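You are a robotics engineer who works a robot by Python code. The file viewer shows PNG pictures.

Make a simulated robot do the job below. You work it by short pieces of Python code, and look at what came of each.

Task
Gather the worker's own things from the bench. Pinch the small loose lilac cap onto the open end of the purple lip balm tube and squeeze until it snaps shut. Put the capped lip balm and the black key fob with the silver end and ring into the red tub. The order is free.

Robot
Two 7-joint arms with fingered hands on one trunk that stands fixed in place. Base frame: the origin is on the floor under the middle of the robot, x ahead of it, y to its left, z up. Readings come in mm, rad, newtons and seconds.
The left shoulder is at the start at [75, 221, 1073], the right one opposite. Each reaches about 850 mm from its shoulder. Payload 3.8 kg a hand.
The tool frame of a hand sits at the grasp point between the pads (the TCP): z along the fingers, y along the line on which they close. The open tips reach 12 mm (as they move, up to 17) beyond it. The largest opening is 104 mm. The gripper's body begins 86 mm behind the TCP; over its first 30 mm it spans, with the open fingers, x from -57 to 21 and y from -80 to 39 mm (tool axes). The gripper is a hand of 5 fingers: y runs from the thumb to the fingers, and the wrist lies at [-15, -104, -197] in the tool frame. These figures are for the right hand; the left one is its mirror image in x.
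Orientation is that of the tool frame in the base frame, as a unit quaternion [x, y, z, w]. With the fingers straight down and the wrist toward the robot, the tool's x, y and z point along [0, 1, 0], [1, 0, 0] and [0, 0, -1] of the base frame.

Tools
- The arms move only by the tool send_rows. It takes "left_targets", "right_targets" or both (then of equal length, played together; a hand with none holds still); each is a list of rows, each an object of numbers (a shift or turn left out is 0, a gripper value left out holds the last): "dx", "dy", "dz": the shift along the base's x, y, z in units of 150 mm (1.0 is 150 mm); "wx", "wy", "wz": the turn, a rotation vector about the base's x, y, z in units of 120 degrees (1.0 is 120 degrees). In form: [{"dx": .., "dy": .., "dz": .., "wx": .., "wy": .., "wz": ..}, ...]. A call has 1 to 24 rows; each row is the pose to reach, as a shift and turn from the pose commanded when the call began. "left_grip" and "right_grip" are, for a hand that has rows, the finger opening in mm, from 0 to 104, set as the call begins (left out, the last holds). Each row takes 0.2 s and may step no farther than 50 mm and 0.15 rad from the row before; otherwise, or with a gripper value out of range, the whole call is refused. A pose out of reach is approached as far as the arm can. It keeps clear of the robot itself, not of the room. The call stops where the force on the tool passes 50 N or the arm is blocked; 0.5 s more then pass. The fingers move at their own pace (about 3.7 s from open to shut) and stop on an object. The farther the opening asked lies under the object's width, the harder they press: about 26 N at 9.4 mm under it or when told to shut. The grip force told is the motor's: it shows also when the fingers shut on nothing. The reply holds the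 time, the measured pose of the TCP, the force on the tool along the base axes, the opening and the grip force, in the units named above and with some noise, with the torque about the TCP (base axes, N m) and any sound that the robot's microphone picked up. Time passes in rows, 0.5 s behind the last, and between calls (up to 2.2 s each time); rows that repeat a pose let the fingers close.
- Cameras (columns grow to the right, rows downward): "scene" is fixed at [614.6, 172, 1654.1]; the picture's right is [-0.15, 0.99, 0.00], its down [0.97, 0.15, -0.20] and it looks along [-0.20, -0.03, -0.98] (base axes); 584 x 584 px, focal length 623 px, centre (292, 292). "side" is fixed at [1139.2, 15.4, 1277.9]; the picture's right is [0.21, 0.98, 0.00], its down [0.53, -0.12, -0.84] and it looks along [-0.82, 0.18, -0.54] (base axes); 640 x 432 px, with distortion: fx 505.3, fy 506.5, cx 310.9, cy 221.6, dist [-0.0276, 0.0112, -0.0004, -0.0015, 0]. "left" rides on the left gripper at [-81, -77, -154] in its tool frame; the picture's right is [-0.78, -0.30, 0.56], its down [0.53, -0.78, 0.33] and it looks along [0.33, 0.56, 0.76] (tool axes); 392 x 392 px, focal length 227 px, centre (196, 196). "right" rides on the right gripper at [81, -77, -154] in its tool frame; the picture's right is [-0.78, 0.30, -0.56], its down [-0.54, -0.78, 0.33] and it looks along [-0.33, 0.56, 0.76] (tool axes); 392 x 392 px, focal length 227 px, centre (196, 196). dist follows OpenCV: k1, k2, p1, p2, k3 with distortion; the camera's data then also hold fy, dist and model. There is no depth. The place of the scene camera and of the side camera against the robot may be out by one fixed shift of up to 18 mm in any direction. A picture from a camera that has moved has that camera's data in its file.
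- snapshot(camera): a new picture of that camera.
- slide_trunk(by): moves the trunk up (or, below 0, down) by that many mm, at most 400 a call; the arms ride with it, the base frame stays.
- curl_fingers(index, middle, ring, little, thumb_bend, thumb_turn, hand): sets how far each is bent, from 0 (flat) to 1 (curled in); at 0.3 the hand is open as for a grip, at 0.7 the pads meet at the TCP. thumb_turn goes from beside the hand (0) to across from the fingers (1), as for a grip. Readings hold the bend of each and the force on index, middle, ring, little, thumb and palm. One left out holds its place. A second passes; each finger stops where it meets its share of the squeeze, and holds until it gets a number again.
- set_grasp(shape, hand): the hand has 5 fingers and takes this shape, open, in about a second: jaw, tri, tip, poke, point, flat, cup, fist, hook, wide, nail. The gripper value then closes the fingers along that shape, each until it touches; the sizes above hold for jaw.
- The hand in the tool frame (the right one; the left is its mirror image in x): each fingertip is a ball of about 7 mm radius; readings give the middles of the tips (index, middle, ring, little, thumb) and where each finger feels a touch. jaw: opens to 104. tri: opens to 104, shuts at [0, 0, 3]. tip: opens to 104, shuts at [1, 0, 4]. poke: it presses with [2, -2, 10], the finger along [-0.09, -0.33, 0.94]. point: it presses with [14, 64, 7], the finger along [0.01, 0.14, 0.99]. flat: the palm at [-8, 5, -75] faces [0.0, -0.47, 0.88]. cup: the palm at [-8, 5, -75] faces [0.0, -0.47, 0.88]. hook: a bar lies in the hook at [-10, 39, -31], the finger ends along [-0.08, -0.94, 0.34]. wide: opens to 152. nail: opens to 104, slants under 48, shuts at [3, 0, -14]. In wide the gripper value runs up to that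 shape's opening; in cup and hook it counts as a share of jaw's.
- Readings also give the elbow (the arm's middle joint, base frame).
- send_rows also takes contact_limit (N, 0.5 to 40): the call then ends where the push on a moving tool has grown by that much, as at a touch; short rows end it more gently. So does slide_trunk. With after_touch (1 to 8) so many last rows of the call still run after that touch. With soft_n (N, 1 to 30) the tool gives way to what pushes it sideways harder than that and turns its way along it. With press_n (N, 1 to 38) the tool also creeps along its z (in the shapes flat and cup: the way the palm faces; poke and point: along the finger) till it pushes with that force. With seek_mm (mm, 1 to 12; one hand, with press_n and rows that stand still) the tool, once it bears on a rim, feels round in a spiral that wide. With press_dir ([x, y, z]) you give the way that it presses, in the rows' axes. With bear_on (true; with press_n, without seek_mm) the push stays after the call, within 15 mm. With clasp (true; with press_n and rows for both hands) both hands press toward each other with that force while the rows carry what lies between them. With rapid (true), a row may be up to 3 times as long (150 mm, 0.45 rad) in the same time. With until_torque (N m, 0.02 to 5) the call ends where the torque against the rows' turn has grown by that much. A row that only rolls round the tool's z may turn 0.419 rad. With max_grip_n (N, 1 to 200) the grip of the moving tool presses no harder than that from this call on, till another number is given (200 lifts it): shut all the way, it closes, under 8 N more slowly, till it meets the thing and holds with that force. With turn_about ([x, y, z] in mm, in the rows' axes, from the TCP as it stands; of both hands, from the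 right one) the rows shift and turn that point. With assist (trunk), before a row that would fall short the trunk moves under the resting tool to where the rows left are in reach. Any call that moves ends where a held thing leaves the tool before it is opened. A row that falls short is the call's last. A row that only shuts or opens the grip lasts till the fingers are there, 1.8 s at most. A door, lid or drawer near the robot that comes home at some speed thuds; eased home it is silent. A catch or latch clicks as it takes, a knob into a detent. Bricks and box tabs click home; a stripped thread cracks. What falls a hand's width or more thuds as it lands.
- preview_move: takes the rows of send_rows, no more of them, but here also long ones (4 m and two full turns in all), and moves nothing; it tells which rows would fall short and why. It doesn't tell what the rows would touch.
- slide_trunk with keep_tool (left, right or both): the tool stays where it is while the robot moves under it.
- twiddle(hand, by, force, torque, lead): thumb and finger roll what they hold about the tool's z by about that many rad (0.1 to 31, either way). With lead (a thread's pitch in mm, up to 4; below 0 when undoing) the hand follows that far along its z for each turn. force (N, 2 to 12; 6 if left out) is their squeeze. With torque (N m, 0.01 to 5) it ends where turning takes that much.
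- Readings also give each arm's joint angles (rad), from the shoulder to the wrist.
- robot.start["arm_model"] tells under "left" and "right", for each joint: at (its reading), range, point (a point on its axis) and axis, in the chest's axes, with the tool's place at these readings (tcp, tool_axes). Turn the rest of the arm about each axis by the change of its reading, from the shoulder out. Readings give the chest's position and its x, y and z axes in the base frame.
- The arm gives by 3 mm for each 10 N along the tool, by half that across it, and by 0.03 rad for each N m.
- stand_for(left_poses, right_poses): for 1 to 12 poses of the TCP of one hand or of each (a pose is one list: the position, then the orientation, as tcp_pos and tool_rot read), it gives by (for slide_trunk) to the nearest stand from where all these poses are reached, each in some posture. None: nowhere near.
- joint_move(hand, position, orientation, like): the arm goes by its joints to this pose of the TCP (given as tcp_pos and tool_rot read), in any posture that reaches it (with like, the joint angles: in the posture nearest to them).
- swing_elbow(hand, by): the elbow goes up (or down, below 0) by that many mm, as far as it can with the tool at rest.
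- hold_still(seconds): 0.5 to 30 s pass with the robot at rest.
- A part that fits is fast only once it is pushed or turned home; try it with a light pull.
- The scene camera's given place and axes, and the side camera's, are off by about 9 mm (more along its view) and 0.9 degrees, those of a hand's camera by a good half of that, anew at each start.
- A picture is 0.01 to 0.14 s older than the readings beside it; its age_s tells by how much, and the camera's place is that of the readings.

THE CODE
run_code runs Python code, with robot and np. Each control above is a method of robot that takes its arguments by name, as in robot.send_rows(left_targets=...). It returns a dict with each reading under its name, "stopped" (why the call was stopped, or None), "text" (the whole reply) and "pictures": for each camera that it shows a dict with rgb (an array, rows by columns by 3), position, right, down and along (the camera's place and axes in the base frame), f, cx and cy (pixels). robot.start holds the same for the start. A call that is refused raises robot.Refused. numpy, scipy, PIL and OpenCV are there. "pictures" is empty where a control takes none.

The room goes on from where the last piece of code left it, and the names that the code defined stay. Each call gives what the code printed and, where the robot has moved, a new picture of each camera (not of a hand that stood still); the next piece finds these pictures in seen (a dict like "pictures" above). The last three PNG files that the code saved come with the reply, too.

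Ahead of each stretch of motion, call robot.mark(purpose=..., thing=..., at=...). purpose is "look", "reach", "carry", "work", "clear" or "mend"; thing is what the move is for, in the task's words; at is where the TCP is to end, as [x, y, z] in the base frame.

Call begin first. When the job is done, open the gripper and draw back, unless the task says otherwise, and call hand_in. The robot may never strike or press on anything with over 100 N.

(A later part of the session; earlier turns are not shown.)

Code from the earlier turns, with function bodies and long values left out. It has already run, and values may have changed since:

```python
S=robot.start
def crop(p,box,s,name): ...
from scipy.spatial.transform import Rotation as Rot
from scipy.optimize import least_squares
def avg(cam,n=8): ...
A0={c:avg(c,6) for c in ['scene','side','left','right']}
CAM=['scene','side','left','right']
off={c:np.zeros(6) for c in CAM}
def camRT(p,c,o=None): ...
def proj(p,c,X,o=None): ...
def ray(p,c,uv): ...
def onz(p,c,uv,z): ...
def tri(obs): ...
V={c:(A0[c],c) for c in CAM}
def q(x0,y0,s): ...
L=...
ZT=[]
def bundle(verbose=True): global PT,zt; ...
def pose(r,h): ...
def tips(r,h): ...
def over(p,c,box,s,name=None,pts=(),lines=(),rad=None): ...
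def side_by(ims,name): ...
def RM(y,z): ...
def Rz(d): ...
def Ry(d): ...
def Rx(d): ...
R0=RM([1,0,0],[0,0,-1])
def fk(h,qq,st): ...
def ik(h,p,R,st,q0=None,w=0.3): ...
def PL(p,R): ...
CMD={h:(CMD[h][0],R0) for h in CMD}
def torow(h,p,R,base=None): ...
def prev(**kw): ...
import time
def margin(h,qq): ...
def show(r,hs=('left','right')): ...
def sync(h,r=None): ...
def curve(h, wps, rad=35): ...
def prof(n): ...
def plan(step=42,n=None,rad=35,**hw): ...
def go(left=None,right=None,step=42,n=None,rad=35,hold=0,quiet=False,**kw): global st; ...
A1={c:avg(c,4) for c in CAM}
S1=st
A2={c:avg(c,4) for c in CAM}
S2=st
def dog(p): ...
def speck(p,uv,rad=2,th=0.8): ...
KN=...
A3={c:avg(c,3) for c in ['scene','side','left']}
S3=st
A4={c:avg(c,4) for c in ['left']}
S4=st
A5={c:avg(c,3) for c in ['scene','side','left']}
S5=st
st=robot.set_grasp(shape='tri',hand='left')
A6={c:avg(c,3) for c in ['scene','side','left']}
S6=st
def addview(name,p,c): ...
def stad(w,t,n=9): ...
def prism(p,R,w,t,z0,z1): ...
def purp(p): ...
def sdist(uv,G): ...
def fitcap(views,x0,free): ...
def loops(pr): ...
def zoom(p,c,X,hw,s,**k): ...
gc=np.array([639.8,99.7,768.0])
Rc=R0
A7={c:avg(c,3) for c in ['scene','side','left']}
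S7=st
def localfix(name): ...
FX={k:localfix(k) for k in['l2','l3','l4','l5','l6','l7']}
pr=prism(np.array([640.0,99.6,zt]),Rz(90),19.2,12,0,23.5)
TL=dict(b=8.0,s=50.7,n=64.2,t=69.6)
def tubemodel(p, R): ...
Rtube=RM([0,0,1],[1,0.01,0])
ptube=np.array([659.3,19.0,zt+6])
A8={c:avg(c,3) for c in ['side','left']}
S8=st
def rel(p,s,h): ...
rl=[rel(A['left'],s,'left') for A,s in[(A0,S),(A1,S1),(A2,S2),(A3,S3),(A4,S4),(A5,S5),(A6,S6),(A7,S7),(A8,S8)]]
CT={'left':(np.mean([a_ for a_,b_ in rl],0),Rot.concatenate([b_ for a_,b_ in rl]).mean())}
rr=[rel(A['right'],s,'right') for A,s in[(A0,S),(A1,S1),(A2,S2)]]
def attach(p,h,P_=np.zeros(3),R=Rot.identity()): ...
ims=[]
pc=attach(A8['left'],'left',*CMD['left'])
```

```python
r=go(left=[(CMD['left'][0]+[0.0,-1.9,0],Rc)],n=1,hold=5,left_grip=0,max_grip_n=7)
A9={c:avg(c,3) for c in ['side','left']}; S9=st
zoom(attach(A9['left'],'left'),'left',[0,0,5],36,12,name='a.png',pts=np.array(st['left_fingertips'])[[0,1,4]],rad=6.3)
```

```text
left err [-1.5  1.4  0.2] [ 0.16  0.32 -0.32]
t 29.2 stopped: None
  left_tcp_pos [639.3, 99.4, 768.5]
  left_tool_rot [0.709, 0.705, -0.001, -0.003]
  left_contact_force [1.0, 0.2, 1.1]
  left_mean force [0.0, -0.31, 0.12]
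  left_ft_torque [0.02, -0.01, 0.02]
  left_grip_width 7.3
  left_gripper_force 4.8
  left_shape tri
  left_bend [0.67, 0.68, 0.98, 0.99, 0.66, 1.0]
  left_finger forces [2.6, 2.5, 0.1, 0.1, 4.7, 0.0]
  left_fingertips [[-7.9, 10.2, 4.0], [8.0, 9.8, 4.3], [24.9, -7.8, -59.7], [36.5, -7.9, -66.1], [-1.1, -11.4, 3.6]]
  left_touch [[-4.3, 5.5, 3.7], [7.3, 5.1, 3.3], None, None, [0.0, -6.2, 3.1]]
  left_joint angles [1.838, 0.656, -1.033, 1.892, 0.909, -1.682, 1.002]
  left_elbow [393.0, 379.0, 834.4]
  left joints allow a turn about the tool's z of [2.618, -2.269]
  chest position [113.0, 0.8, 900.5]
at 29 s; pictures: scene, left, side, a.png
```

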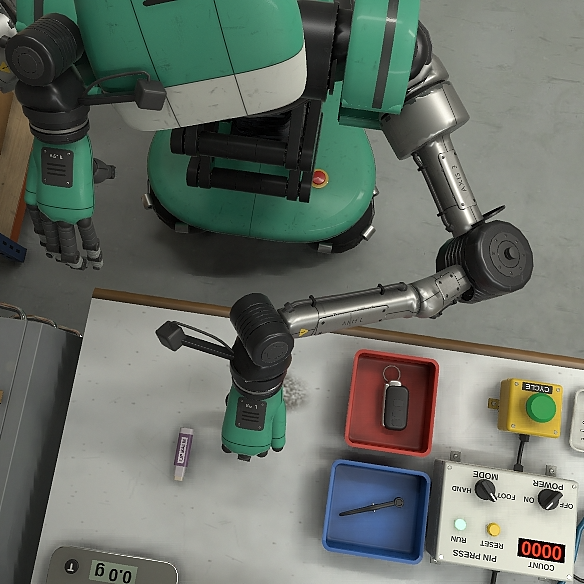

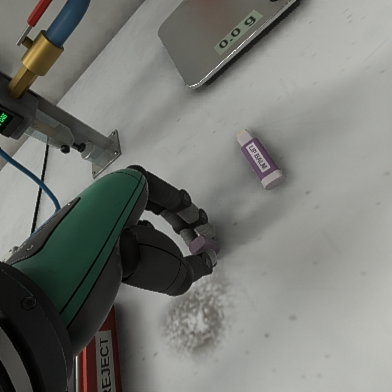

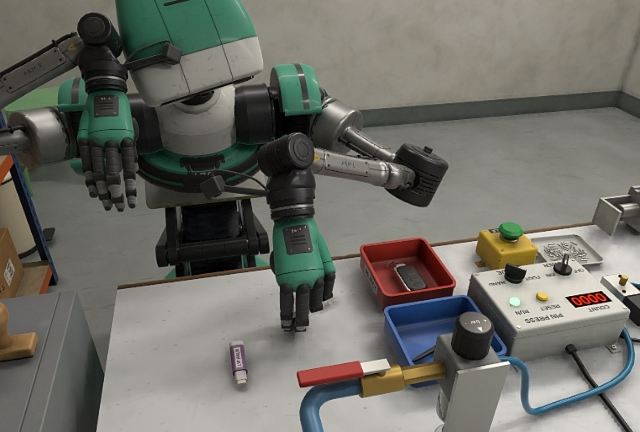

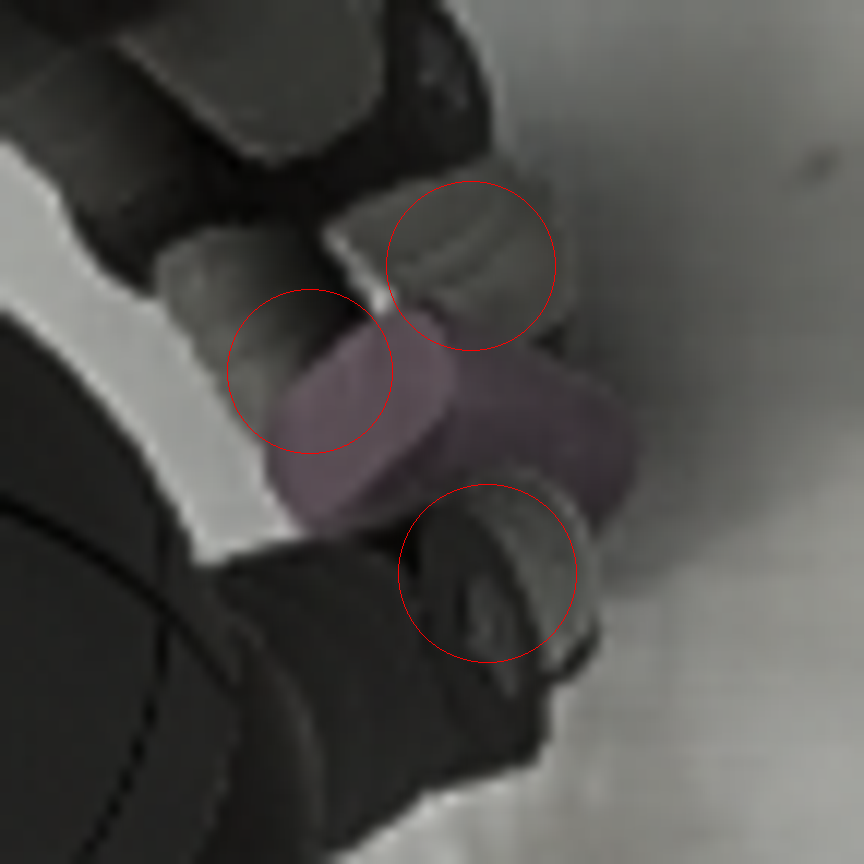

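```python
Rr0=Rz(90)*R0
qr0,e,_=ik('right',np.array([680,19,761.]),Rr0,st); print(qr0,e)
ql0=np.array(st['left_joint angles'])
for P_ in [(620,40,860),(640,60,900)]:
 for yaw in [0,20]:
  for psi in [55,70,85]:
    for phi in [90,80]:
        Q=Rx(-psi)*Rz(yaw)*Ry(-phi); ev=Q.apply([1,0,0]); pr_=np.array(P_,float)
        qr,e1,p1=ik('right',pr_,Q*Rr0,st,qr0); ql,e2,p2=ik('left',pr_+70*ev,Q*Ry(90)*R0,st,ql0)
        print(P_,yaw,psi,phi,ev.round(2),'R',qr.round(1),round(margin('right',qr),2),round(e1),p1[3].round(),p1[5].round(),'L',ql.round(1),round(margin('left',ql),2),round(e2),p2[3].round(),p2[5].round(),'cam',(pr_+(Q*Rr0).apply([81,-77,-154])).round())
```

```text
[ 1.987  0.251 -1.106  1.029  1.728 -1.45  -0.819] 0.003911478166385137
(620, 40, 860) 0 55 90 [0.   0.82 0.57] R [ 2.   0.5 -1.3  2.1  0.7 -1.4 -1.2] 0.39 0 [ 421. -327.  873.] [423.  -8. 954.] L [ 1.6  1.  -0.6  2.   1.5 -1.1  1.2] 0.53 0 [317. 453. 815.] [ 516.  268. 1001.] cam [466. -71. 877.]
(620, 40, 860) 0 55 80 [0.17 0.81 0.56] R [ 2.2  0.4 -1.4  2.   0.8 -1.5 -1.1] 0.49 0 [ 426. -305.  919.] [428.  20. 974.] L [ 1.7  0.9 -0.6  1.8  1.6 -1.2  1. ] 0.74 0 [343. 431. 817.] [ 564.  279. 1009.] cam [454. -48. 893.]
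(620, 40, 860) 0 70 90 [0.   0.94 0.34] R [ 2.3  0.4 -1.5  2.1  0.8 -1.5 -1.3] 0.46 0 [ 423. -309.  929.] [423.  18. 963.] L [ 1.3  1.  -0.4  2.   1.6 -0.8  1.1] 0.49 0 [280. 464. 780.] [516. 296. 937.] cam [466. -62. 905.]
(620, 40, 860) 0 70 80 [0.17 0.93 0.34] R [ 2.4  0.3 -1.5  1.9  0.9 -1.6 -1.2] 0.43 0 [ 425. -279.  958.] [428.  50. 975.] L [ 1.3  0.8 -0.3  1.8  1.7 -1.1  0.9] 0.7 0 [320. 419. 750.] [564. 309. 942.] cam [454. -36. 914.]
(620, 40, 860) 0 85 90 [0.   1.   0.09] R [ 2.4  0.3 -1.6  2.   0.9 -1.6 -1.4] 0.43 0 [ 423. -284.  960.] [423.  46. 965.] L [ 1.   1.  -0.3  2.   1.8 -0.6  1. ] 0.48 0 [252. 457. 739.] [516. 308. 868.] cam [466. -47. 930.]
(620, 40, 860) 0 85 80 [0.17 0.98 0.09] R [ 2.4  0.2 -1.6  1.9  1.  -1.7 -1.3] 0.35 0 [ 421. -249.  982.] [428.  80. 968.] L [ 1.1  0.7 -0.2  1.8  1.8 -1.   0.8] 0.69 0 [293. 401. 700.] [564. 322. 870.] cam [454. -20. 932.]
(620, 40, 860) 20 55 90 [0.   0.82 0.57] R [ 2.   0.5 -1.1  2.   1.2 -1.3 -1.5] 0.52 0 [ 415. -342.  878.] [ 470.  -43. 1004.] L [ 1.8  1.  -0.8  1.9  1.5 -1.3  1.6] 0.57 0 [329. 451. 854.] [ 517.  247. 1031.] cam [502. -98. 916.]
(620, 40, 860) 20 55 80 [0.16 0.84 0.52] R [ 2.2  0.5 -1.3  1.9  1.3 -1.4 -1.4] 0.62 0 [ 419. -323.  924.] [ 476.  -14. 1022.] L [ 1.8  0.9 -0.8  1.8  1.7 -1.3  1.4] 0.71 0 [344. 437. 846.] [ 562.  267. 1026.] cam [491. -77. 935.]
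(620, 40, 860) 20 70 90 [0.   0.94 0.34] R [ 2.3  0.4 -1.3  1.9  1.3 -1.4 -1.6] 0.57 0 [ 419. -317.  937.] [ 470.   -3. 1021.] L [ 1.4  1.  -0.5  2.   1.5 -1.1  1.5] 0.51 0 [299. 459. 797.] [517. 284. 972.] cam [502. -79. 950.]
(620, 40, 860) 20 70 80 [0.16 0.95 0.28] R [ 2.4  0.3 -1.4  1.8  1.3 -1.5 -1.4] 0.47 0 [ 422. -287.  961.] [ 476.   30. 1031.] L [ 1.4  0.9 -0.5  1.8  1.7 -1.2  1.3] 0.7 0 [321. 435. 779.] [562. 303. 961.] cam [491. -54. 963.]
(620, 40, 860) 20 85 90 [0.   1.   0.09] R [ 2.4  0.3 -1.5  1.8  1.3 -1.6 -1.7] 0.43 0 [ 420. -280.  972.] [ 470.   40. 1026.] L [ 1.1  0.9 -0.2  2.   1.6 -0.9  1.5] 0.49 0 [273. 440. 731.] [517. 304. 905.] cam [502. -52. 977.]
(620, 40, 860) 20 85 80 [0.16 0.99 0.03] R [ 2.5  0.2 -1.5  1.7  1.4 -1.7 -1.5] 0.35 0 [ 418. -248.  991.] [ 476.   75. 1027.] L [ 1.1  0.7 -0.2  1.8  1.7 -1.1  1.2] 0.68 0 [302. 397. 703.] [562. 320. 890.] cam [491. -24. 984.]
(640, 60, 900) 0 55 90 [0.   0.82 0.57] R [ 2.1  0.4 -1.2  2.   0.7 -1.4 -1.3] 0.54 0 [ 430. -299.  888.] [443.  12. 994.] L [ 1.7  0.9 -0.6  1.8  1.5 -1.2  1.1] 0.68 0 [334. 444. 833.] [ 536.  288. 1041.] cam [486. -51. 917.]
(640, 60, 900) 0 55 80 [0.17 0.81 0.56] R [ 2.3  0.3 -1.3  1.9  0.9 -1.5 -1.1] 0.51 0 [ 430. -279.  935.] [ 448.   40. 1014.] L [ 1.8  0.8 -0.6  1.6  1.7 -1.3  0.9] 0.71 0 [359. 421. 841.] [ 584.  299. 1049.] cam [474. -28. 933.]
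(640, 60, 900) 0 70 90 [0.   0.94 0.34] R [ 2.3  0.3 -1.4  1.9  0.9 -1.5 -1.4] 0.53 0 [ 426. -286.  948.] [ 443.   38. 1003.] L [ 1.4  0.9 -0.4  1.9  1.6 -0.9  1.1] 0.62 0 [304. 452. 787.] [536. 316. 977.] cam [486. -42. 945.]
(640, 60, 900) 0 70 80 [0.17 0.93 0.34] R [ 2.4  0.2 -1.5  1.8  1.  -1.6 -1.3] 0.44 0 [ 424. -255.  972.] [ 448.   70. 1015.] L [ 1.5  0.7 -0.3  1.7  1.7 -1.2  0.9] 0.81 0 [343. 413. 774.] [584. 329. 982.] cam [474. -16. 954.]
(640, 60, 900) 0 85 90 [0.   1.   0.09] R [ 2.4  0.2 -1.5  1.8  1.  -1.6 -1.5] 0.43 0 [ 423. -261.  974.] [ 443.   66. 1005.] L [ 1.1  0.9 -0.3  1.9  1.8 -0.7  1. ] 0.58 0 [276. 448. 746.] [536. 328. 908.] cam [486. -27. 970.]
(640, 60, 900) 0 85 80 [0.17 0.98 0.09] R [ 2.5  0.1 -1.6  1.7  1.1 -1.7 -1.4] 0.35 0 [ 419. -228.  993.] [ 448.  100. 1008.] L [ 1.2  0.7 -0.2  1.7  1.8 -1.   0.8] 0.81 0 [318. 402. 725.] [584. 342. 910.] cam [474.   0. 972.]
(640, 60, 900) 20 55 90 [0.   0.82 0.57] R [ 2.1  0.4 -1.1  1.8  1.2 -1.4 -1.6] 0.65 0 [ 425. -314.  905.] [ 490.  -23. 1044.] L [ 1.9  0.9 -0.8  1.8  1.6 -1.3  1.5] 0.68 0 [342. 442. 872.] [ 537.  267. 1071.] cam [522. -78. 956.]
(640, 60, 900) 20 55 80 [0.16 0.84 0.52] R [ 2.3  0.3 -1.2  1.7  1.3 -1.4 -1.4] 0.58 0 [ 426. -292.  941.] [ 496.    6. 1062.] L [ 1.9  0.8 -0.8  1.6  1.7 -1.4  1.3] 0.63 0 [358. 426. 868.] [ 582.  287. 1066.] cam [511. -57. 975.]
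(640, 60, 900) 20 70 90 [0.   0.94 0.34] R [ 2.3  0.3 -1.3  1.7  1.3 -1.5 -1.6] 0.54 0 [ 423. -288.  956.] [ 490.   17. 1061.] L [ 1.6  1.  -0.5  1.9  1.6 -1.1  1.5] 0.65 0 [317. 452. 816.] [ 537.  304. 1012.] cam [522. -59. 990.]
(640, 60, 900) 20 70 80 [0.16 0.95 0.28] R [ 2.4  0.2 -1.4  1.6  1.4 -1.6 -1.5] 0.45 0 [ 422. -258.  979.] [ 496.   50. 1071.] L [ 1.6  0.8 -0.5  1.7  1.7 -1.2  1.3] 0.76 0 [340. 430. 805.] [ 582.  323. 1001.] cam [ 511.  -34. 1003.]
(640, 60, 900) 20 85 90 [0.   1.   0.09] R [ 2.4  0.2 -1.4  1.6  1.4 -1.6 -1.8] 0.41 0 [ 419. -251.  988.] [ 490.   60. 1066.] L [ 1.2  0.9 -0.3  1.9  1.7 -1.   1.4] 0.6 0 [292. 448. 762.] [537. 324. 945.] cam [ 522.  -32. 1017.]
(640, 60, 900) 20 85 80 [0.16 0.99 0.03] R [ 2.5  0.1 -1.5  1.4  1.4 -1.7 -1.6] 0.33 0 [ 414. -218. 1004.] [ 496.   95. 1067.] L [ 1.3  0.7 -0.3  1.7  1.8 -1.1  1.2] 0.8 0 [322. 413. 742.] [582. 340. 930.] cam [ 511.   -4. 1024.]
at 29 s; pictures: none, as the robot has not moved
```

```python
Q=Rx(-60)*Rz(5)*Ry(-85); ev=Q.apply([1,0,0]); PM=np.array([640,50,870.])
Rlm=Q*Ry(90)*R0; Rrm=Q*Rr0; print(ev)
gt=np.array([684,19.3,zt+11.5]); Rg=Rz(90.6)*R0
lw=[(CMD['left'][0]+[0,3,50],Rc),(PM+135*ev,Rlm)]
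rw=[([560,-70,870],Rz(45)*R0),(gt+[-4,-3,62],Rg),(gt+[0,0,28],Rg)]
pl=plan(step=42,rad=40,left=lw,right=rw); print(len(pl['left']))
r=prev(**pl)
if 'every row' in r['text']:
    robot.mark(purpose='reach',thing='purple lip balm tube',at=gt.tolist())
    st=robot.set_grasp(shape='tri',hand='right'); print(st['left_gripper_force'],st['left_finger forces'])
    r=go(left=lw,right=rw,step=40,rad=40,right_grip=32)
    A10={c:avg(c,3) for c in CAM}; S10=st
    side_by([zoom(attach(A10['left'],'left'),'left',[0,0,5],36,9),zoom(A10['right'],'right',gt,54,6,lines=loops(tubemodel(ptube,Rtube)),pts=tips(st,'right')[[0,1,4]],rad=6.3)],'a.png')
```

```text
[0.087 0.867 0.492]
16
every row is in reach
left fingertips at the last pose, as now bent (base frame): [[661.0, 159.0, 941.0], [660.0, 167.0, 927.0], [647.0, 232.0, 946.0], [646.0, 243.0, 939.0], [639.0, 164.0, 938.0]]
right fingertips at the last pose, as now bent (base frame): [[677.0, 77.0, 786.0], [694.0, 78.0, 785.0], [711.0, 79.0, 789.0], [726.0, 77.0, 808.0], [684.0, -40.0, 787.0]]
5.2 [2.6, 2.6, 0.0, 0.0, 4.9, 0.0]
left err [ 0.3 -1.6  0.5] [-0.11  0.18 -0.15]
right err [1.4 1.9 0.6] [-0.12  0.11 -0.03]
t 33.9 stopped: None
  left_tcp_pos [652.0, 165.4, 936.9]
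  left_tool_rot [0.599, 0.621, -0.398, 0.311]
  left_contact_force [-0.1, -0.3, 0.3]
  left_ft_torque [0.06, -0.01, -0.04]
  left_grip_width 7.2
  left_gripper_force 4.8
  left_shape tri
  left_bend [0.67, 0.68, 1.0, 1.0, 0.66, 1.0]
  left_finger forces [2.4, 2.7, 0.0, 0.0, 4.3, 0.1]
  left_fingertips [[-7.9, 10.2, 4.0], [8.0, 9.8, 4.3], [25.6, -5.4, -63.9], [37.0, -6.4, -68.6], [0.1, -11.9, 2.5]]
  left_touch [[-4.6, 5.9, 4.4], [7.5, 5.3, 4.0], None, None, [0.7, -6.5, 2.6]]
  left_joint angles [1.583, 0.843, -0.38, 1.669, 1.627, -1.337, 1.014]
  left_elbow [339.5, 430.3, 810.7]
  right_tcp_pos [685.4, 21.2, 789.6]
  right_tool_rot [-0.005, 1.0, -0.001, -0.001]
  right_contact_force [0.0, 0.7, 0.0]
  right_ft_torque [0.0, -0.01, -0.01]
  right_grip_width 32.2
  right_gripper_force 0.1
  right_shape tri
  right_bend [0.58, 0.58, 0.95, 0.96, 0.58, 1.0]
  right_finger forces [0.0, 0.0, 0.1, 0.0, 0.0, 0.0]
  right_fingertips [[9.6, 23.7, 2.5], [-8.5, 23.7, 4.0], [-24.7, -7.4, -55.3], [-35.7, -7.7, -62.2], [-0.3, -24.0, 3.5]]
  right_joint angles [2.046, 0.209, -1.1, 0.949, 1.751, -1.494, -0.836]
  right_elbow [443.7, -255.5, 883.8]
  left joints allow a turn about the tool's z of [2.094, -1.745]
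  right joints allow a turn about the tool's z of [2.967, -0.349]
  chest position [113.5, -0.2, 902.3]
at 34 s; pictures: scene, right, left, side, a.png
```

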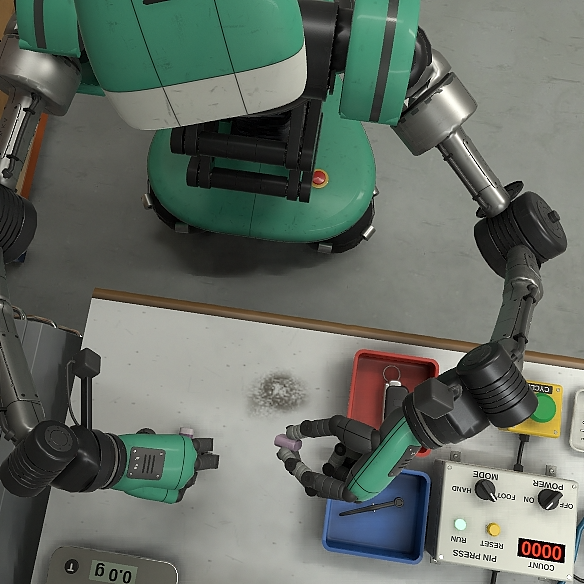

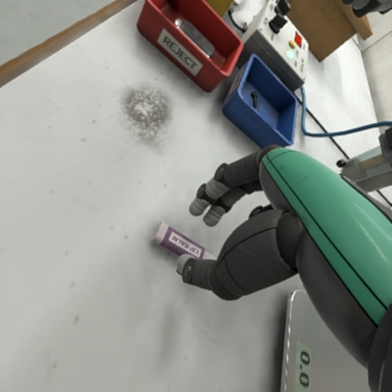

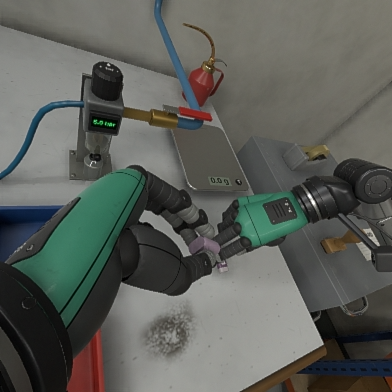

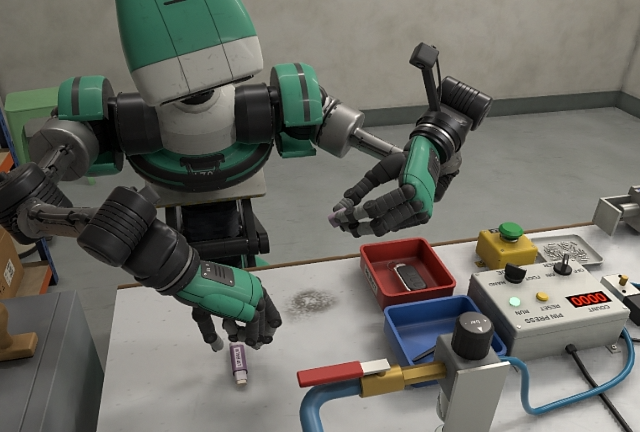

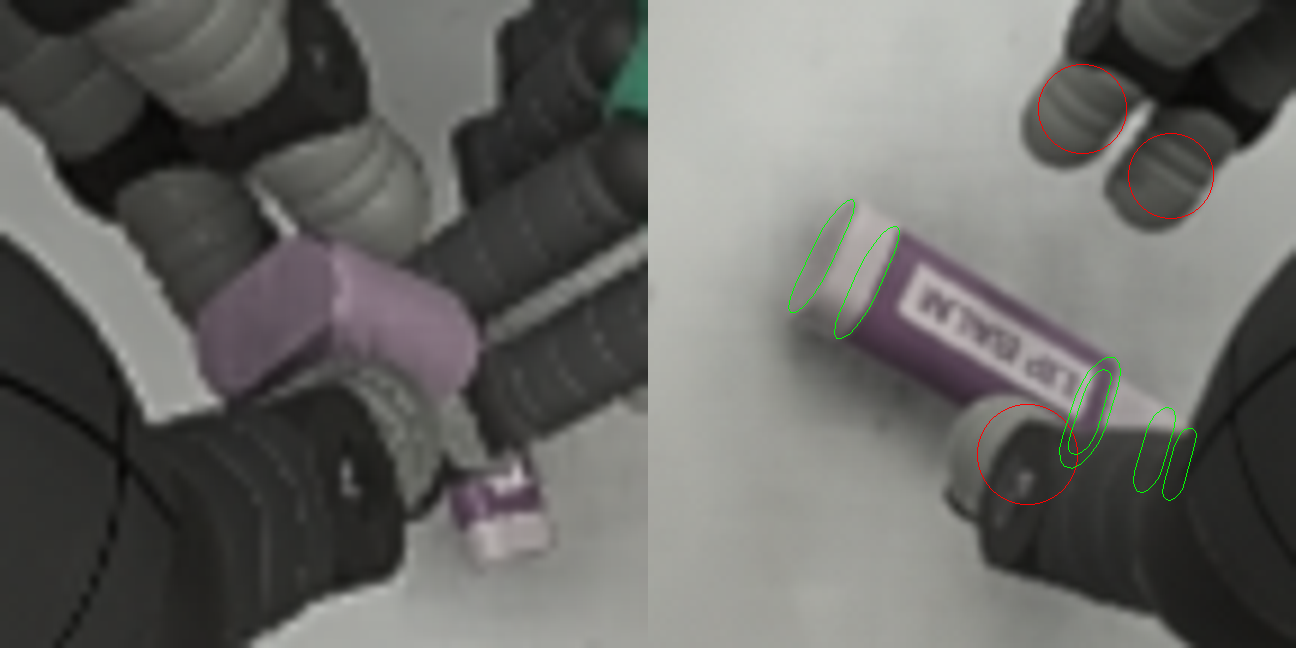

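```python
print(rel(A10['right'],S10,'right')[0])
u0=proj(A10['right'],'right',gt)[0].astype(int)-54; a=q(u0[0],u0[1],6)
V['rt']=(attach(A10['right'],'right'),'right'); FT=np.array(S10['right_fingertips'])
V['lt']=(attach(A7['left'],'left'),'left'); u1=proj(*V['lt'],[0,0,5])[0].astype(int)-40; b=q(u1[0],u1[1],8)
KN[:]=[k for k in KN if k[0]!='l2']
for X,uv in [([8.9,23.5,3.4],(1070-648,120)),([-8.7,23.5,3.8],(1152-648,185)),([0,-24,3.2],(1005-648,452))]:
    KN.append(('rt',np.array(X),a(*uv),0.7)); print(proj(*V['rt'],X)[0]-a(*uv))
for X,uv in [([-8.5,20.2,3.6],(325,131)),([9,19.9,3.8],(210,207)),([0,-21,3.2],(387,495))]:
    KN.append(('lt',np.array(X),b(*uv),0.7)); print(proj(*V['lt'],X)[0]-b(*uv))
addview('r10',A10['right'],'right'); addview('l10',A10['left'],'left')
L['label']['r10']=a(1012-648,346)
over(*V['r10'],(0,0,392,392),3,'a.png',pts=[PT[n] for n in PT if PT[n][1]>-80],rad=2)
over(*V['l10'],(0,0,392,392),3,'b.png',pts=[PT[n] for n in PT if PT[n][1]<300],rad=3)
print(A10['right']['position']-attach(A10['right'],'right',*CMD['right'])['position'])
```

```text
[  83.393  -78.477 -152.677]
[-2.181 -0.731]
[-0.647 -1.035]
[-1.199  0.409]
[-0.536  0.004]
[-0.56   0.018]
[-1.385  1.225]
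T1 [ 0.8 -0.5]; T2 [ 0.1 -1. ]; T3 [ 0.2 -1. ]; T4 [ 0.4 -0.8]; T11 [ 0.5 -0.4]; T21 [-0.1 -1.3]; T22 [ 0.  -1.2]; r10 7
T2 [-0.9  0.6]; T3 [-0.9  0.6]; T4 [-0.7  0.5]; T6 [-1.   0.4]; T7 [-1.2  0.4]; T8 [-1.   0.4]; T9 [-1.4  0.1]; T11 [-1.   0.5]; T20 [-0.9  0.3]; T23 [-1.   0.3]; l10 10
[-1.081  1.002 -0.855]
at 34 s; pictures: a.png, b.png
```

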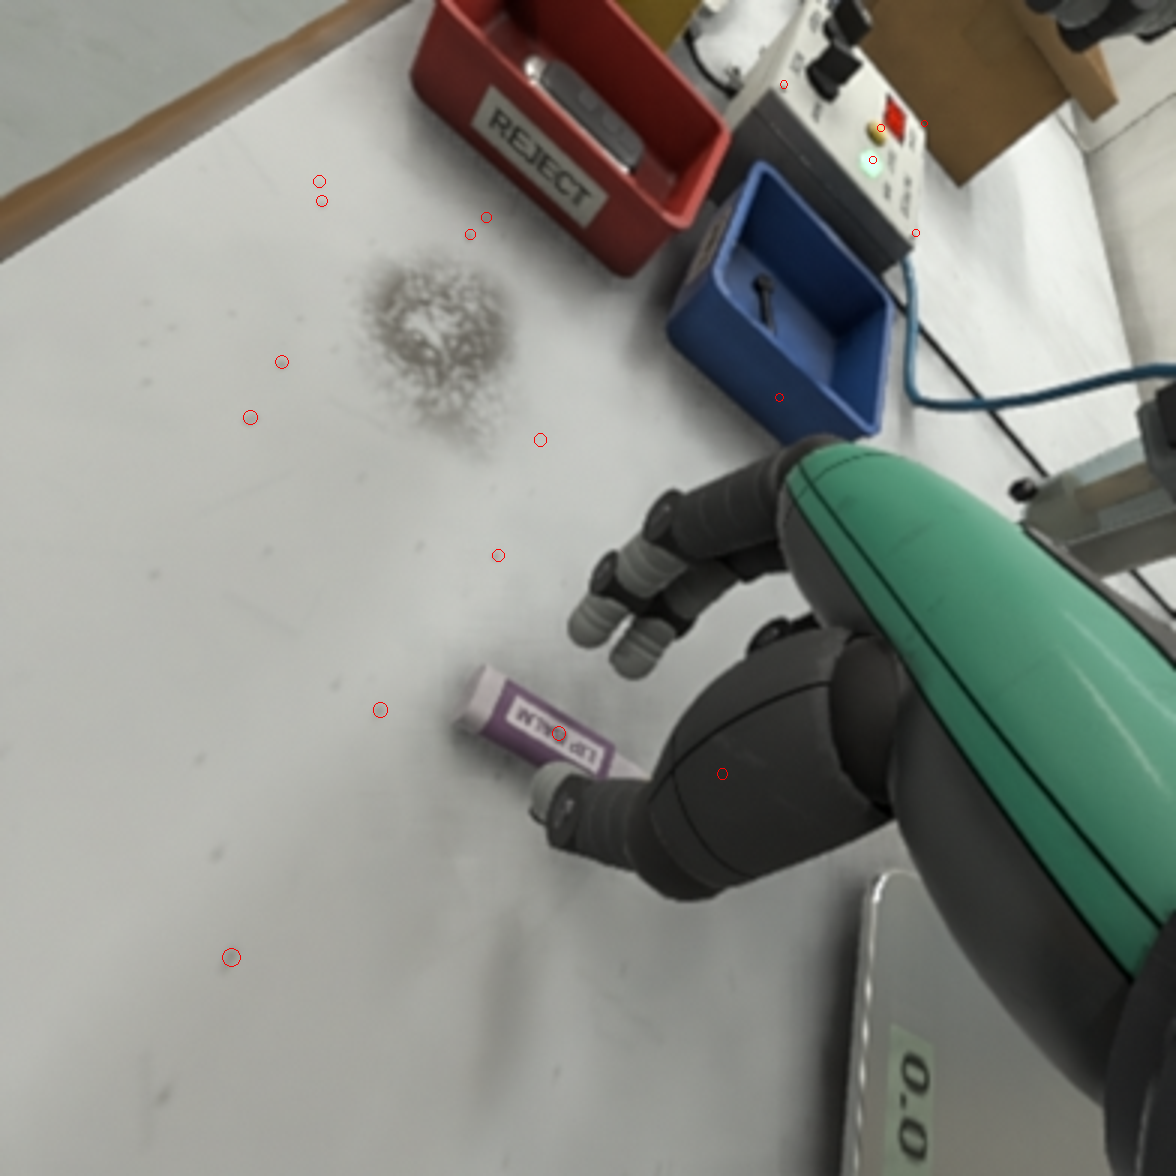

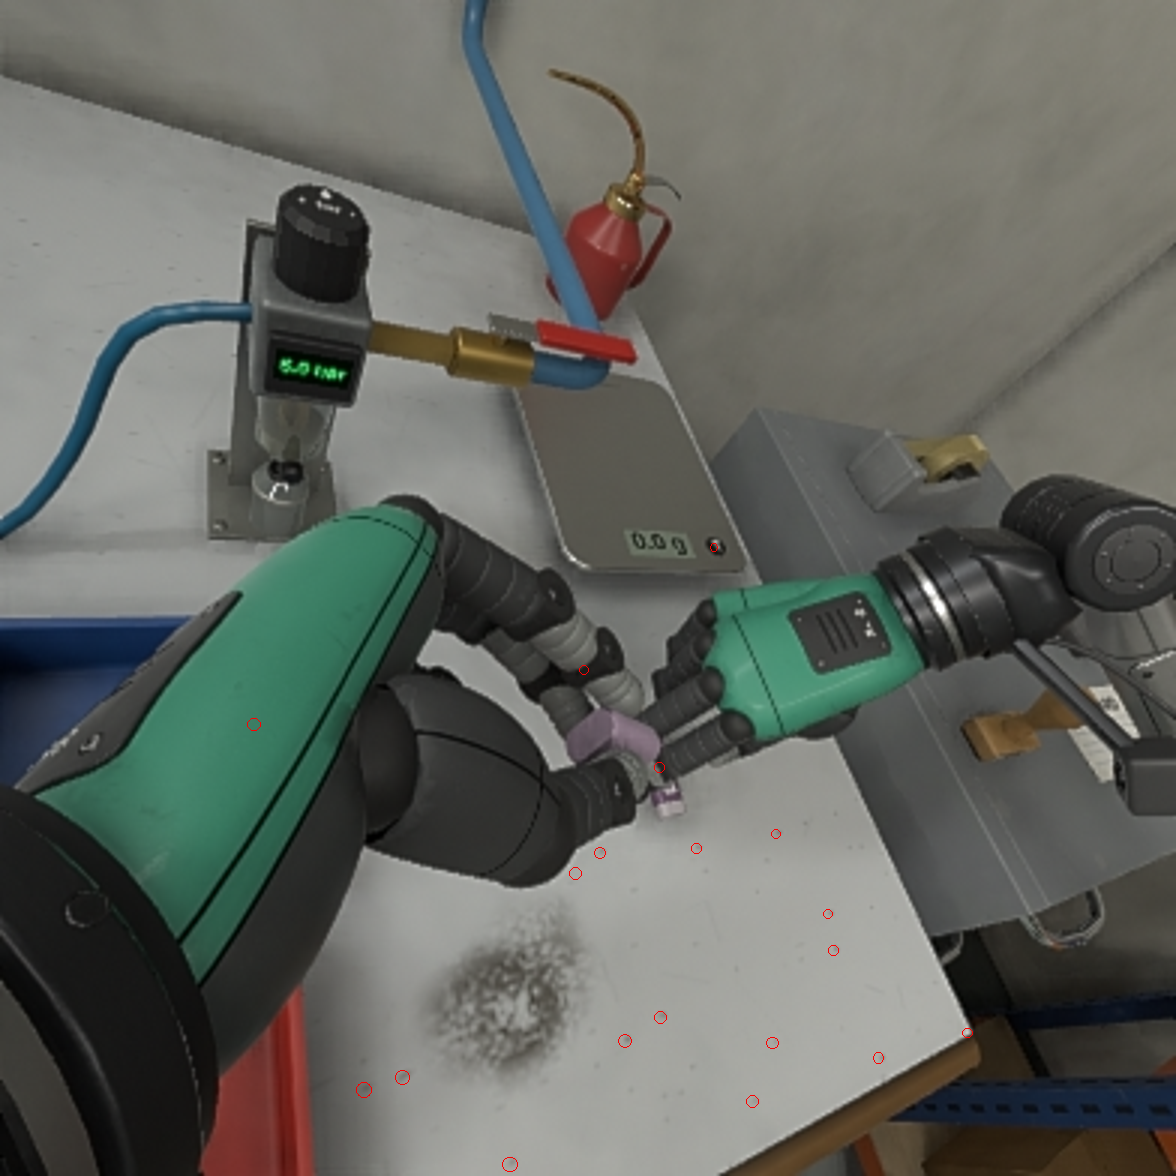

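```python
L['T8']['r10']=(230/3,960/3); L['run']['r10']=(871/3,164/3); L['tare']['l10']=(716/3,546/3); L['Tcorner']['l10']=(972/3,1033/3)
for n in L: L[n].pop('l8',None)
def pert(p,x):
    p2=dict(p); M=Rot.from_rotvec(x[3:]).as_matrix(); p2['position']=p['position']+x[:3]
    for k in('right','down','along'): p2[k]=M@p[k]
    return p2
def bundle2():
    global zt,PT,FX
    names=list(L); hv=sorted({v for n in L for v in L[n]}-{'scene','side'})
    ob={v:([i for i,n in enumerate(names) if v in L[n]],np.array([L[n][v] for n in names if v in L[n]])) for v in hv+['scene','side']}
    N=25+3*len(names)
    x0=np.concatenate([np.concatenate([off[c] for c in CAM]),[zt],np.ravel([PT[n] for n in names]),np.zeros(6*len(hv))])
    Ti=[i for i,n in enumerate(names) if n[0]=='T']
    def f(x):
        o={c:x[6*i:6*i+6] for i,c in enumerate(CAM)}; X=x[25:N].reshape(-1,3); r=[]
        for c in CAM:
            sp,sr=(13,0.011) if c in('scene','side') else (5,0.007)
            r+=[o[c][:3]/sp,o[c][3:]/sr]
        for v,(ii,uv) in ob.items():
            p,c=V[v]
            if v in hv:
                d=x[N+6*hv.index(v):][:6]; p=pert(p,d); r+=[d[:3]/0.7,d[3:]/0.002]
            r.append(((proj(p,c,X[ii],o[c])-uv)/0.22).ravel())
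        r.append((X[Ti,2]-x[24])/0.1)
        for v,Xk,uv,s in KN:
            p,c=V[v]; r.append((proj(p,c,Xk,o[c])[0]-uv)/(s if v in('lt','rt') else 1.0))
        for z,s in ZT: r.append([(x[24]-z)/s])
        return np.concatenate(r)
    s=least_squares(f,x0,loss='soft_l1',f_scale=2,x_scale='jac',max_nfev=15)
    for i,c in enumerate(CAM): off[c]=s.x[6*i:6*i+6]
    zt=s.x[24]; PT=dict(zip(names,s.x[25:N].reshape(-1,3))); print(zt,off,np.sqrt(np.mean(s.fun**2)))
    for i,v in enumerate(hv): d=s.x[N+6*i:][:6]; FX[v]=pert(V[v][0],d); print(v,d[:3].round(1),np.degrees(d[3:]).round(2))
    print(PT['cap'],PT['label'])
print(PT['label']); t0=time.time(); bundle2(); print(time.time()-t0)
def toolof(p,h):
    R=Rot.from_matrix(np.array([p['right'],p['down'],p['along']]).T)*CT[h][1].inv(); return p['position']-R.apply(CT[h][0]),R
for h,k in(('right','r10'),('left','l10')):
    p_,R_=toolof(FX[k],h); print(h,p_,p_-CMD[h][0],np.degrees((R_*CMD[h][1].inv()).as_rotvec()))
for v,X,uv,s in KN: print(v,(proj(*V[v],X)[0]-uv).round(1),end=';')
```

```text
[688.755  19.843 761.337]
749.990947403993 {'scene': array([-9.426, 10.603, 22.588, -0.003, -0.004,  0.004]), 'side': array([ 1.442, 20.067, -3.746,  0.001,  0.003,  0.002]), 'left': array([ -2.663,  -4.94 , -10.092,   0.016,  -0.006,  -0.003]), 'right': array([-1.483,  4.004,  4.39 ,  0.007, -0.005, -0.001])} 0.6204412712268665
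l1 [ 0.2 -0.2 -0.1] [-0.03 -0.04  0.05]
l10 [-0.6  0.1 -0.3] [0.08 0.05 0.03]
l2 [-0.1 -0.1 -0.2] [ 0.04  0.05 -0.07]
l3 [ 0.6 -0.6  0.2] [-0.09 -0.04 -0.03]
l4 [-0.2  0.1 -0. ] [ 0.02 -0.04 -0.01]
l5 [0.7 0.1 0.1] [-0.02 -0.09 -0.  ]
l6 [-0.3 -0.1  0.2] [-0.02  0.03 -0.02]
l7 [-1.2 -0.9 -0.2] [-0.07  0.09  0.01]
left [ 0.   0.1 -0.6] [0.   0.07 0.02]
r1 [-0.2 -0.3 -0.1] [-0.07 -0.01  0.01]
r10 [0.7 0.7 0.5] [0.07 0.   0.01]
right [-0.2 -0.2 -0. ] [-0.01  0.04 -0.05]
[639.243  99.888 774.027] [689.227  20.022 762.335]
2.0032269954681396
right [683.288  20.766 788.325] [-0.712  1.466 -0.639] [-0.022  0.207 -0.135]
left [652.691 166.139 937.272] [ 0.969 -0.842  0.916] [-0.062  0.069  0.018]
side [-0.3 -0.7];side [0.2 0.8];side [-0.5  0.1];side [-0.8  0.9];side [-0.4  0.2];scene [-0.1 -0.7];scene [-1.4 -0.1];rt [-1.4 -0.3];rt [ 0.1 -0.7];rt [-0.1  0.6];lt [-0.1 -0.6];lt [-0.1 -0.5];lt [-0.8  0.5];
at 34 s; pictures: none, as the robot has not moved
```

```python
ptube=np.array([659.9,19.7,756.0])
r=go(right=[([685,18.6,759.5],Rg)],n=7,contact_limit=2)
A11={c:avg(c,3) for c in ['right','side']}; S11=st
side_by([zoom(A11['right'],'right',gt,54,6,lines=loops(tubemodel(ptube,Rtube))),zoom(A11['side'],'side',gt,40,8)],'a.png')
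```

```text
t 35.9 stopped: stopped in row 7 (right hand): the force on the tool changed by as much as was asked; the commanded pose now lies on the row's line, as far along as the tool got
  right_tcp_pos [684.7, 19.9, 762.0]
  right_tool_rot [-0.004, 1.0, -0.001, -0.001]
  right_contact_force [0.0, 0.4, -0.7]
  right_ft_torque [-0.01, -0.01, 0.01]
  right_grip_width 32.3
  right_gripper_force 0.0
  right_shape tri
  right_bend [0.58, 0.58, 0.95, 0.96, 0.58, 1.0]
  right_finger forces [0.0, 0.0, 0.0, 0.1, 0.0, 0.0]
  right_fingertips [[9.6, 23.7, 2.5], [-8.5, 23.7, 4.0], [-24.7, -7.4, -55.3], [-35.7, -7.7, -62.2], [-0.3, -24.0, 3.5]]
  right_joint angles [1.993, 0.227, -1.101, 0.983, 1.728, -1.463, -0.846]
  right_elbow [437.8, -261.7, 871.1]
  right joints allow a turn about the tool's z of [2.793, -0.349]
  chest position [113.5, -0.2, 902.2]
  stopped in row 7 (right hand) the force on the tool changed by as much as was asked; the commanded pose now lies on the row's line, as far along as the tool got
at 36 s; pictures: scene, right, side, a.png
```

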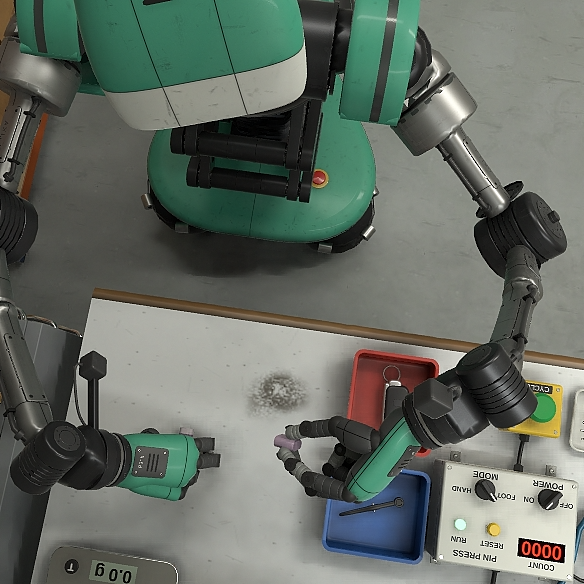

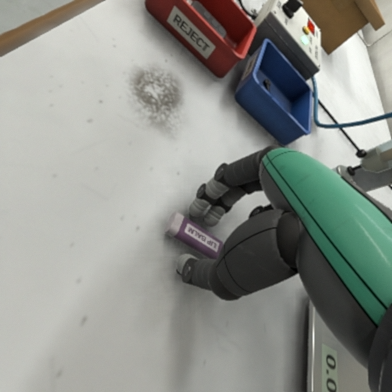

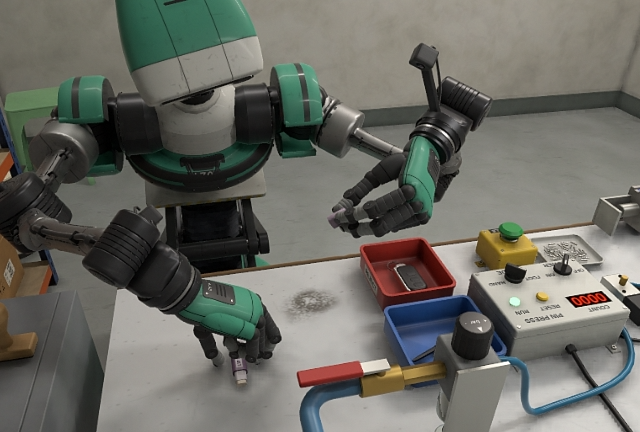

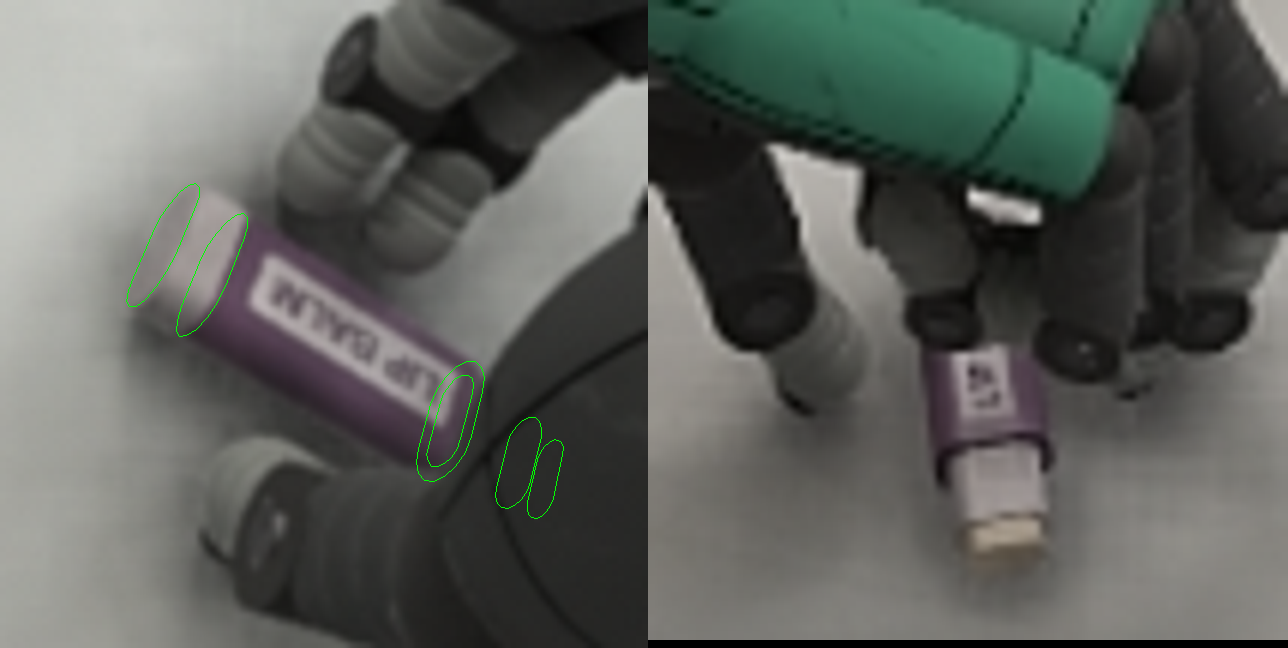

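```python
CMD['right']=(np.array([685,18.6,762.0]),Rg)
r=go(right=[([685,18.6,761.2],Rg)],n=1,hold=5,right_grip=0,max_grip_n=12)
A12={c:avg(c,3) for c in ['right','side']}; S12=st
side_by([zoom(A12['right'],'right',gt,54,6,lines=loops(tubemodel(ptube,Rtube))),zoom(A12['side'],'side',gt,40,8,lines=loops(tubemodel(ptube,Rtube))[2:])],'a.png')
print(st['left_gripper_force'])
```

```text
right err [-0.8  1.6  1.5] [-0.    0.11 -0.14]
t 38.4 stopped: None
  right_tcp_pos [684.2, 20.2, 762.7]
  right_tool_rot [-0.004, 1.0, 0.0, -0.001]
  right_contact_force [0.7, 0.0, 2.7]
  right_mean force [0.38, -0.4, 2.98]
  right_ft_torque [-0.04, 0.01, 0.0]
  right_grip_width 12.2
  right_gripper_force 12.5
  right_shape tri
  right_bend [0.65, 0.66, 1.0, 1.0, 0.65, 1.0]
  right_finger forces [5.6, 6.1, 0.0, 0.0, 11.7, 0.1]
  right_fingertips [[8.4, 12.8, 4.4], [-8.1, 13.2, 4.4], [-25.0, -6.6, -64.4], [-36.5, -6.3, -70.1], [-0.5, -15.6, 3.0]]
  right_touch [[8.7, 9.1, 4.9], [-8.1, 8.4, 4.4], None, None, [0.4, -9.5, 4.9]]
  right_joint angles [1.99, 0.23, -1.101, 0.99, 1.726, -1.461, -0.845]
  right_elbow [436.7, -261.8, 866.8]
  right joints allow a turn about the tool's z of [2.793, -0.349]
  chest position [113.3, -0.1, 902.3]
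4.9
at 38 s; pictures: scene, right, side, a.png
```

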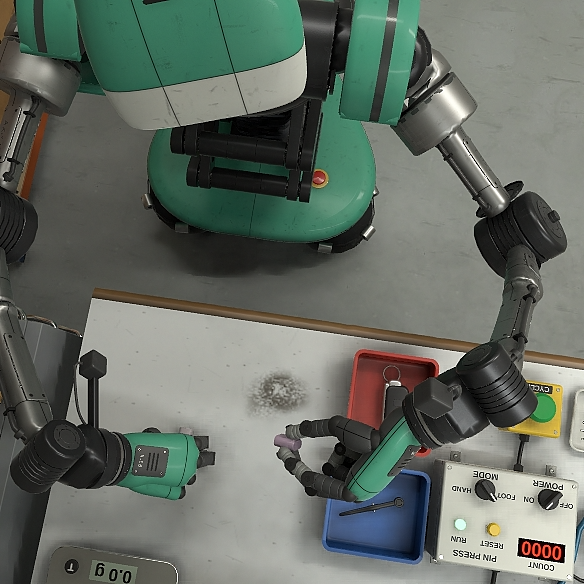

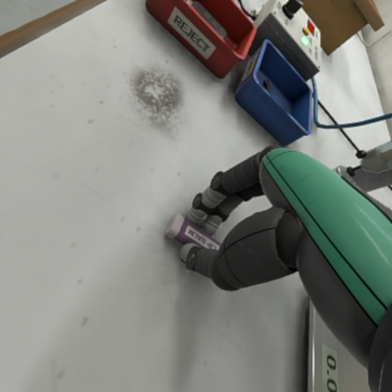

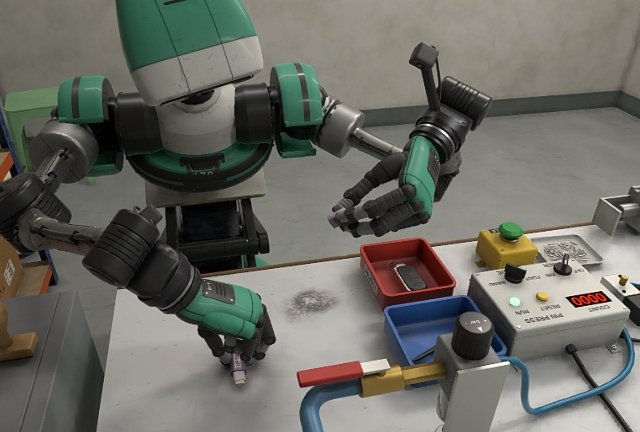

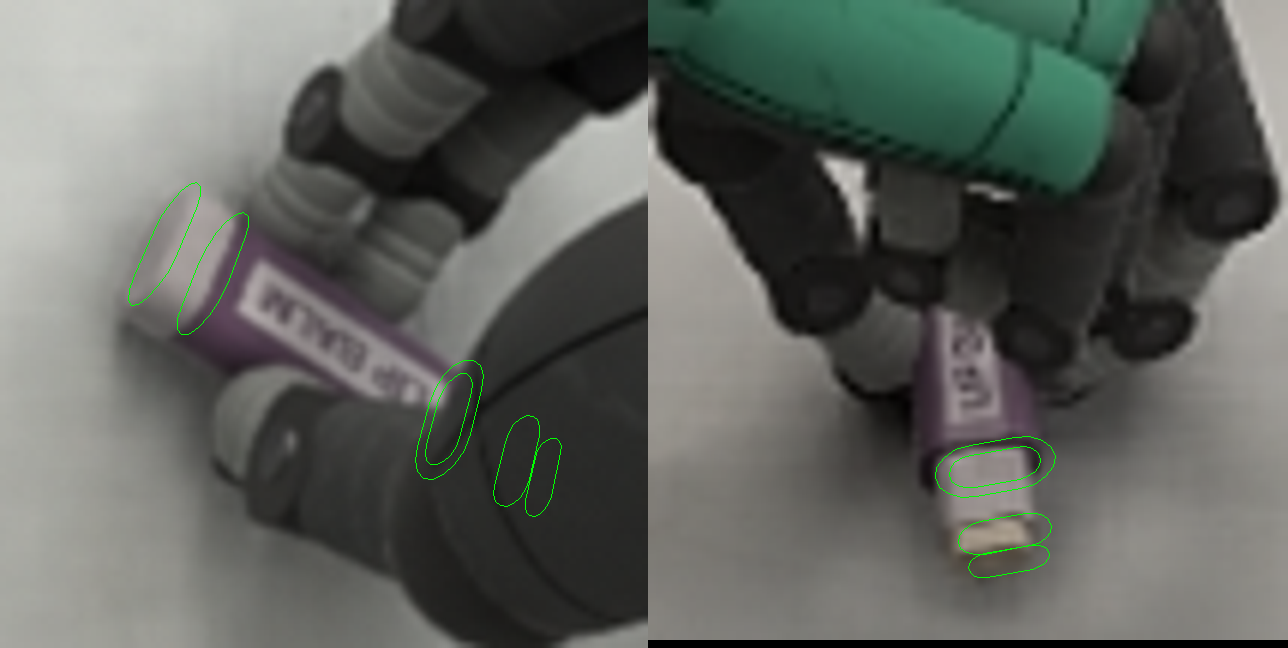

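```python
tip_t=np.array([-45.3,-1,5.7]); mouth_t=np.array([1,0,18.6])
tipW=PM+Rrm.apply(tip_t); pl_=tipW+15*ev-Rlm.apply(mouth_t)
rw=[([682,18,800],Rg),(PM-18*ev,Rrm),(PM,Rrm)]; lw=[(pl_,Rlm)]
pl=plan(step=36,rad=30,left=lw,right=rw); print(len(pl['left']))
print(min(np.linalg.norm(a[0]+a[1].apply(mouth_t)-b[0]-b[1].apply(tip_t)) for a,b in zip(pl['left'],pl['right'])))
r=prev(**pl)
if 'every row' in r['text']:
    robot.mark(purpose='carry',thing='purple lip balm tube',at=PM.tolist())
    r=go(left=lw,right=rw,step=36,rad=30,max_grip_n=24)
    A13={c:avg(c,6) for c in CAM}; S13=st
    side_by([zoom(A13[c],c,tipW,50,7) for c in['scene','side']],'a.png')
    side_by([zoom(A13[c],c,tipW,50,7) for c in['left','right']],'b.png')
```

```text
20
15.000000000000012
every row is in reach
left fingertips at the last pose, as now bent (base frame): [[663.0, 108.0, 914.0], [662.0, 116.0, 900.0], [652.0, 184.0, 920.0], [650.0, 195.0, 913.0], [641.0, 114.0, 910.0]]
right fingertips at the last pose, as now bent (base frame): [[642.0, 49.0, 855.0], [643.0, 63.0, 863.0], [578.0, 71.0, 896.0], [574.0, 81.0, 902.0], [644.0, 42.0, 883.0]]
t 39.6 stopped: stopped in row 4 (right hand): the held thing left the tool; the commanded pose is now the measured one
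  left_tcp_pos [651.7, 160.9, 933.8]
  left_tool_rot [0.599, 0.621, -0.398, 0.311]
  left_contact_force [-0.9, 0.0, -1.1]
  left_ft_torque [-0.04, 0.04, 0.0]
  left_grip_width 6.1
  left_gripper_force 16.9
  left_shape tri
  left_bend [0.7, 0.68, 1.0, 1.0, 0.67, 1.0]
  left_finger forces [7.0, 7.5, 0.0, 0.1, 14.1, 0.0]
  left_fingertips [[-8.1, 7.5, 3.6], [8.8, 10.1, 3.8], [25.0, -4.4, -64.2], [37.0, -5.7, -70.3], [0.9, -10.5, 2.4]]
  left_touch [[-6.9, 4.1, 2.8], [8.0, 5.5, 4.0], None, None, [0.7, -6.0, 3.1]]
  left_joint angles [1.574, 0.84, -0.384, 1.686, 1.618, -1.326, 1.025]
  left_elbow [338.1, 433.3, 808.5]
  right_tcp_pos [679.1, 17.8, 799.8]
  right_tool_rot [-0.019, 0.999, -0.015, 0.023]
  right_contact_force [0.3, 0.1, -0.9]
  right_ft_torque [-0.01, -0.01, 0.0]
  right_grip_width 0.0
  right_gripper_force 5.8
  right_shape tri
  right_bend [0.69, 0.7, 0.95, 0.96, 0.7, 1.0]
  right_finger forces [0.0, 0.0, 0.0, 0.1, 0.0, 0.0]
  right_fingertips [[9.1, 8.1, 3.7], [-7.8, 4.8, 4.2], [-25.2, -7.8, -55.1], [-35.9, -7.5, -62.3], [0.2, -5.7, 3.2]]
  right_joint angles [2.053, 0.225, -1.084, 1.011, 1.71, -1.513, -0.833]
  right_elbow [435.9, -263.2, 885.0]
  left joints allow a turn about the tool's z of [2.094, -1.745]
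  right joints allow a turn about the tool's z of [2.967, -0.349]
  chest position [113.6, -0.2, 902.2]
  stopped in row 4 (right hand) the held thing left the tool; the commanded pose is now the measured one
at 40 s; pictures: scene, right, left, side, a.png, b.png
```

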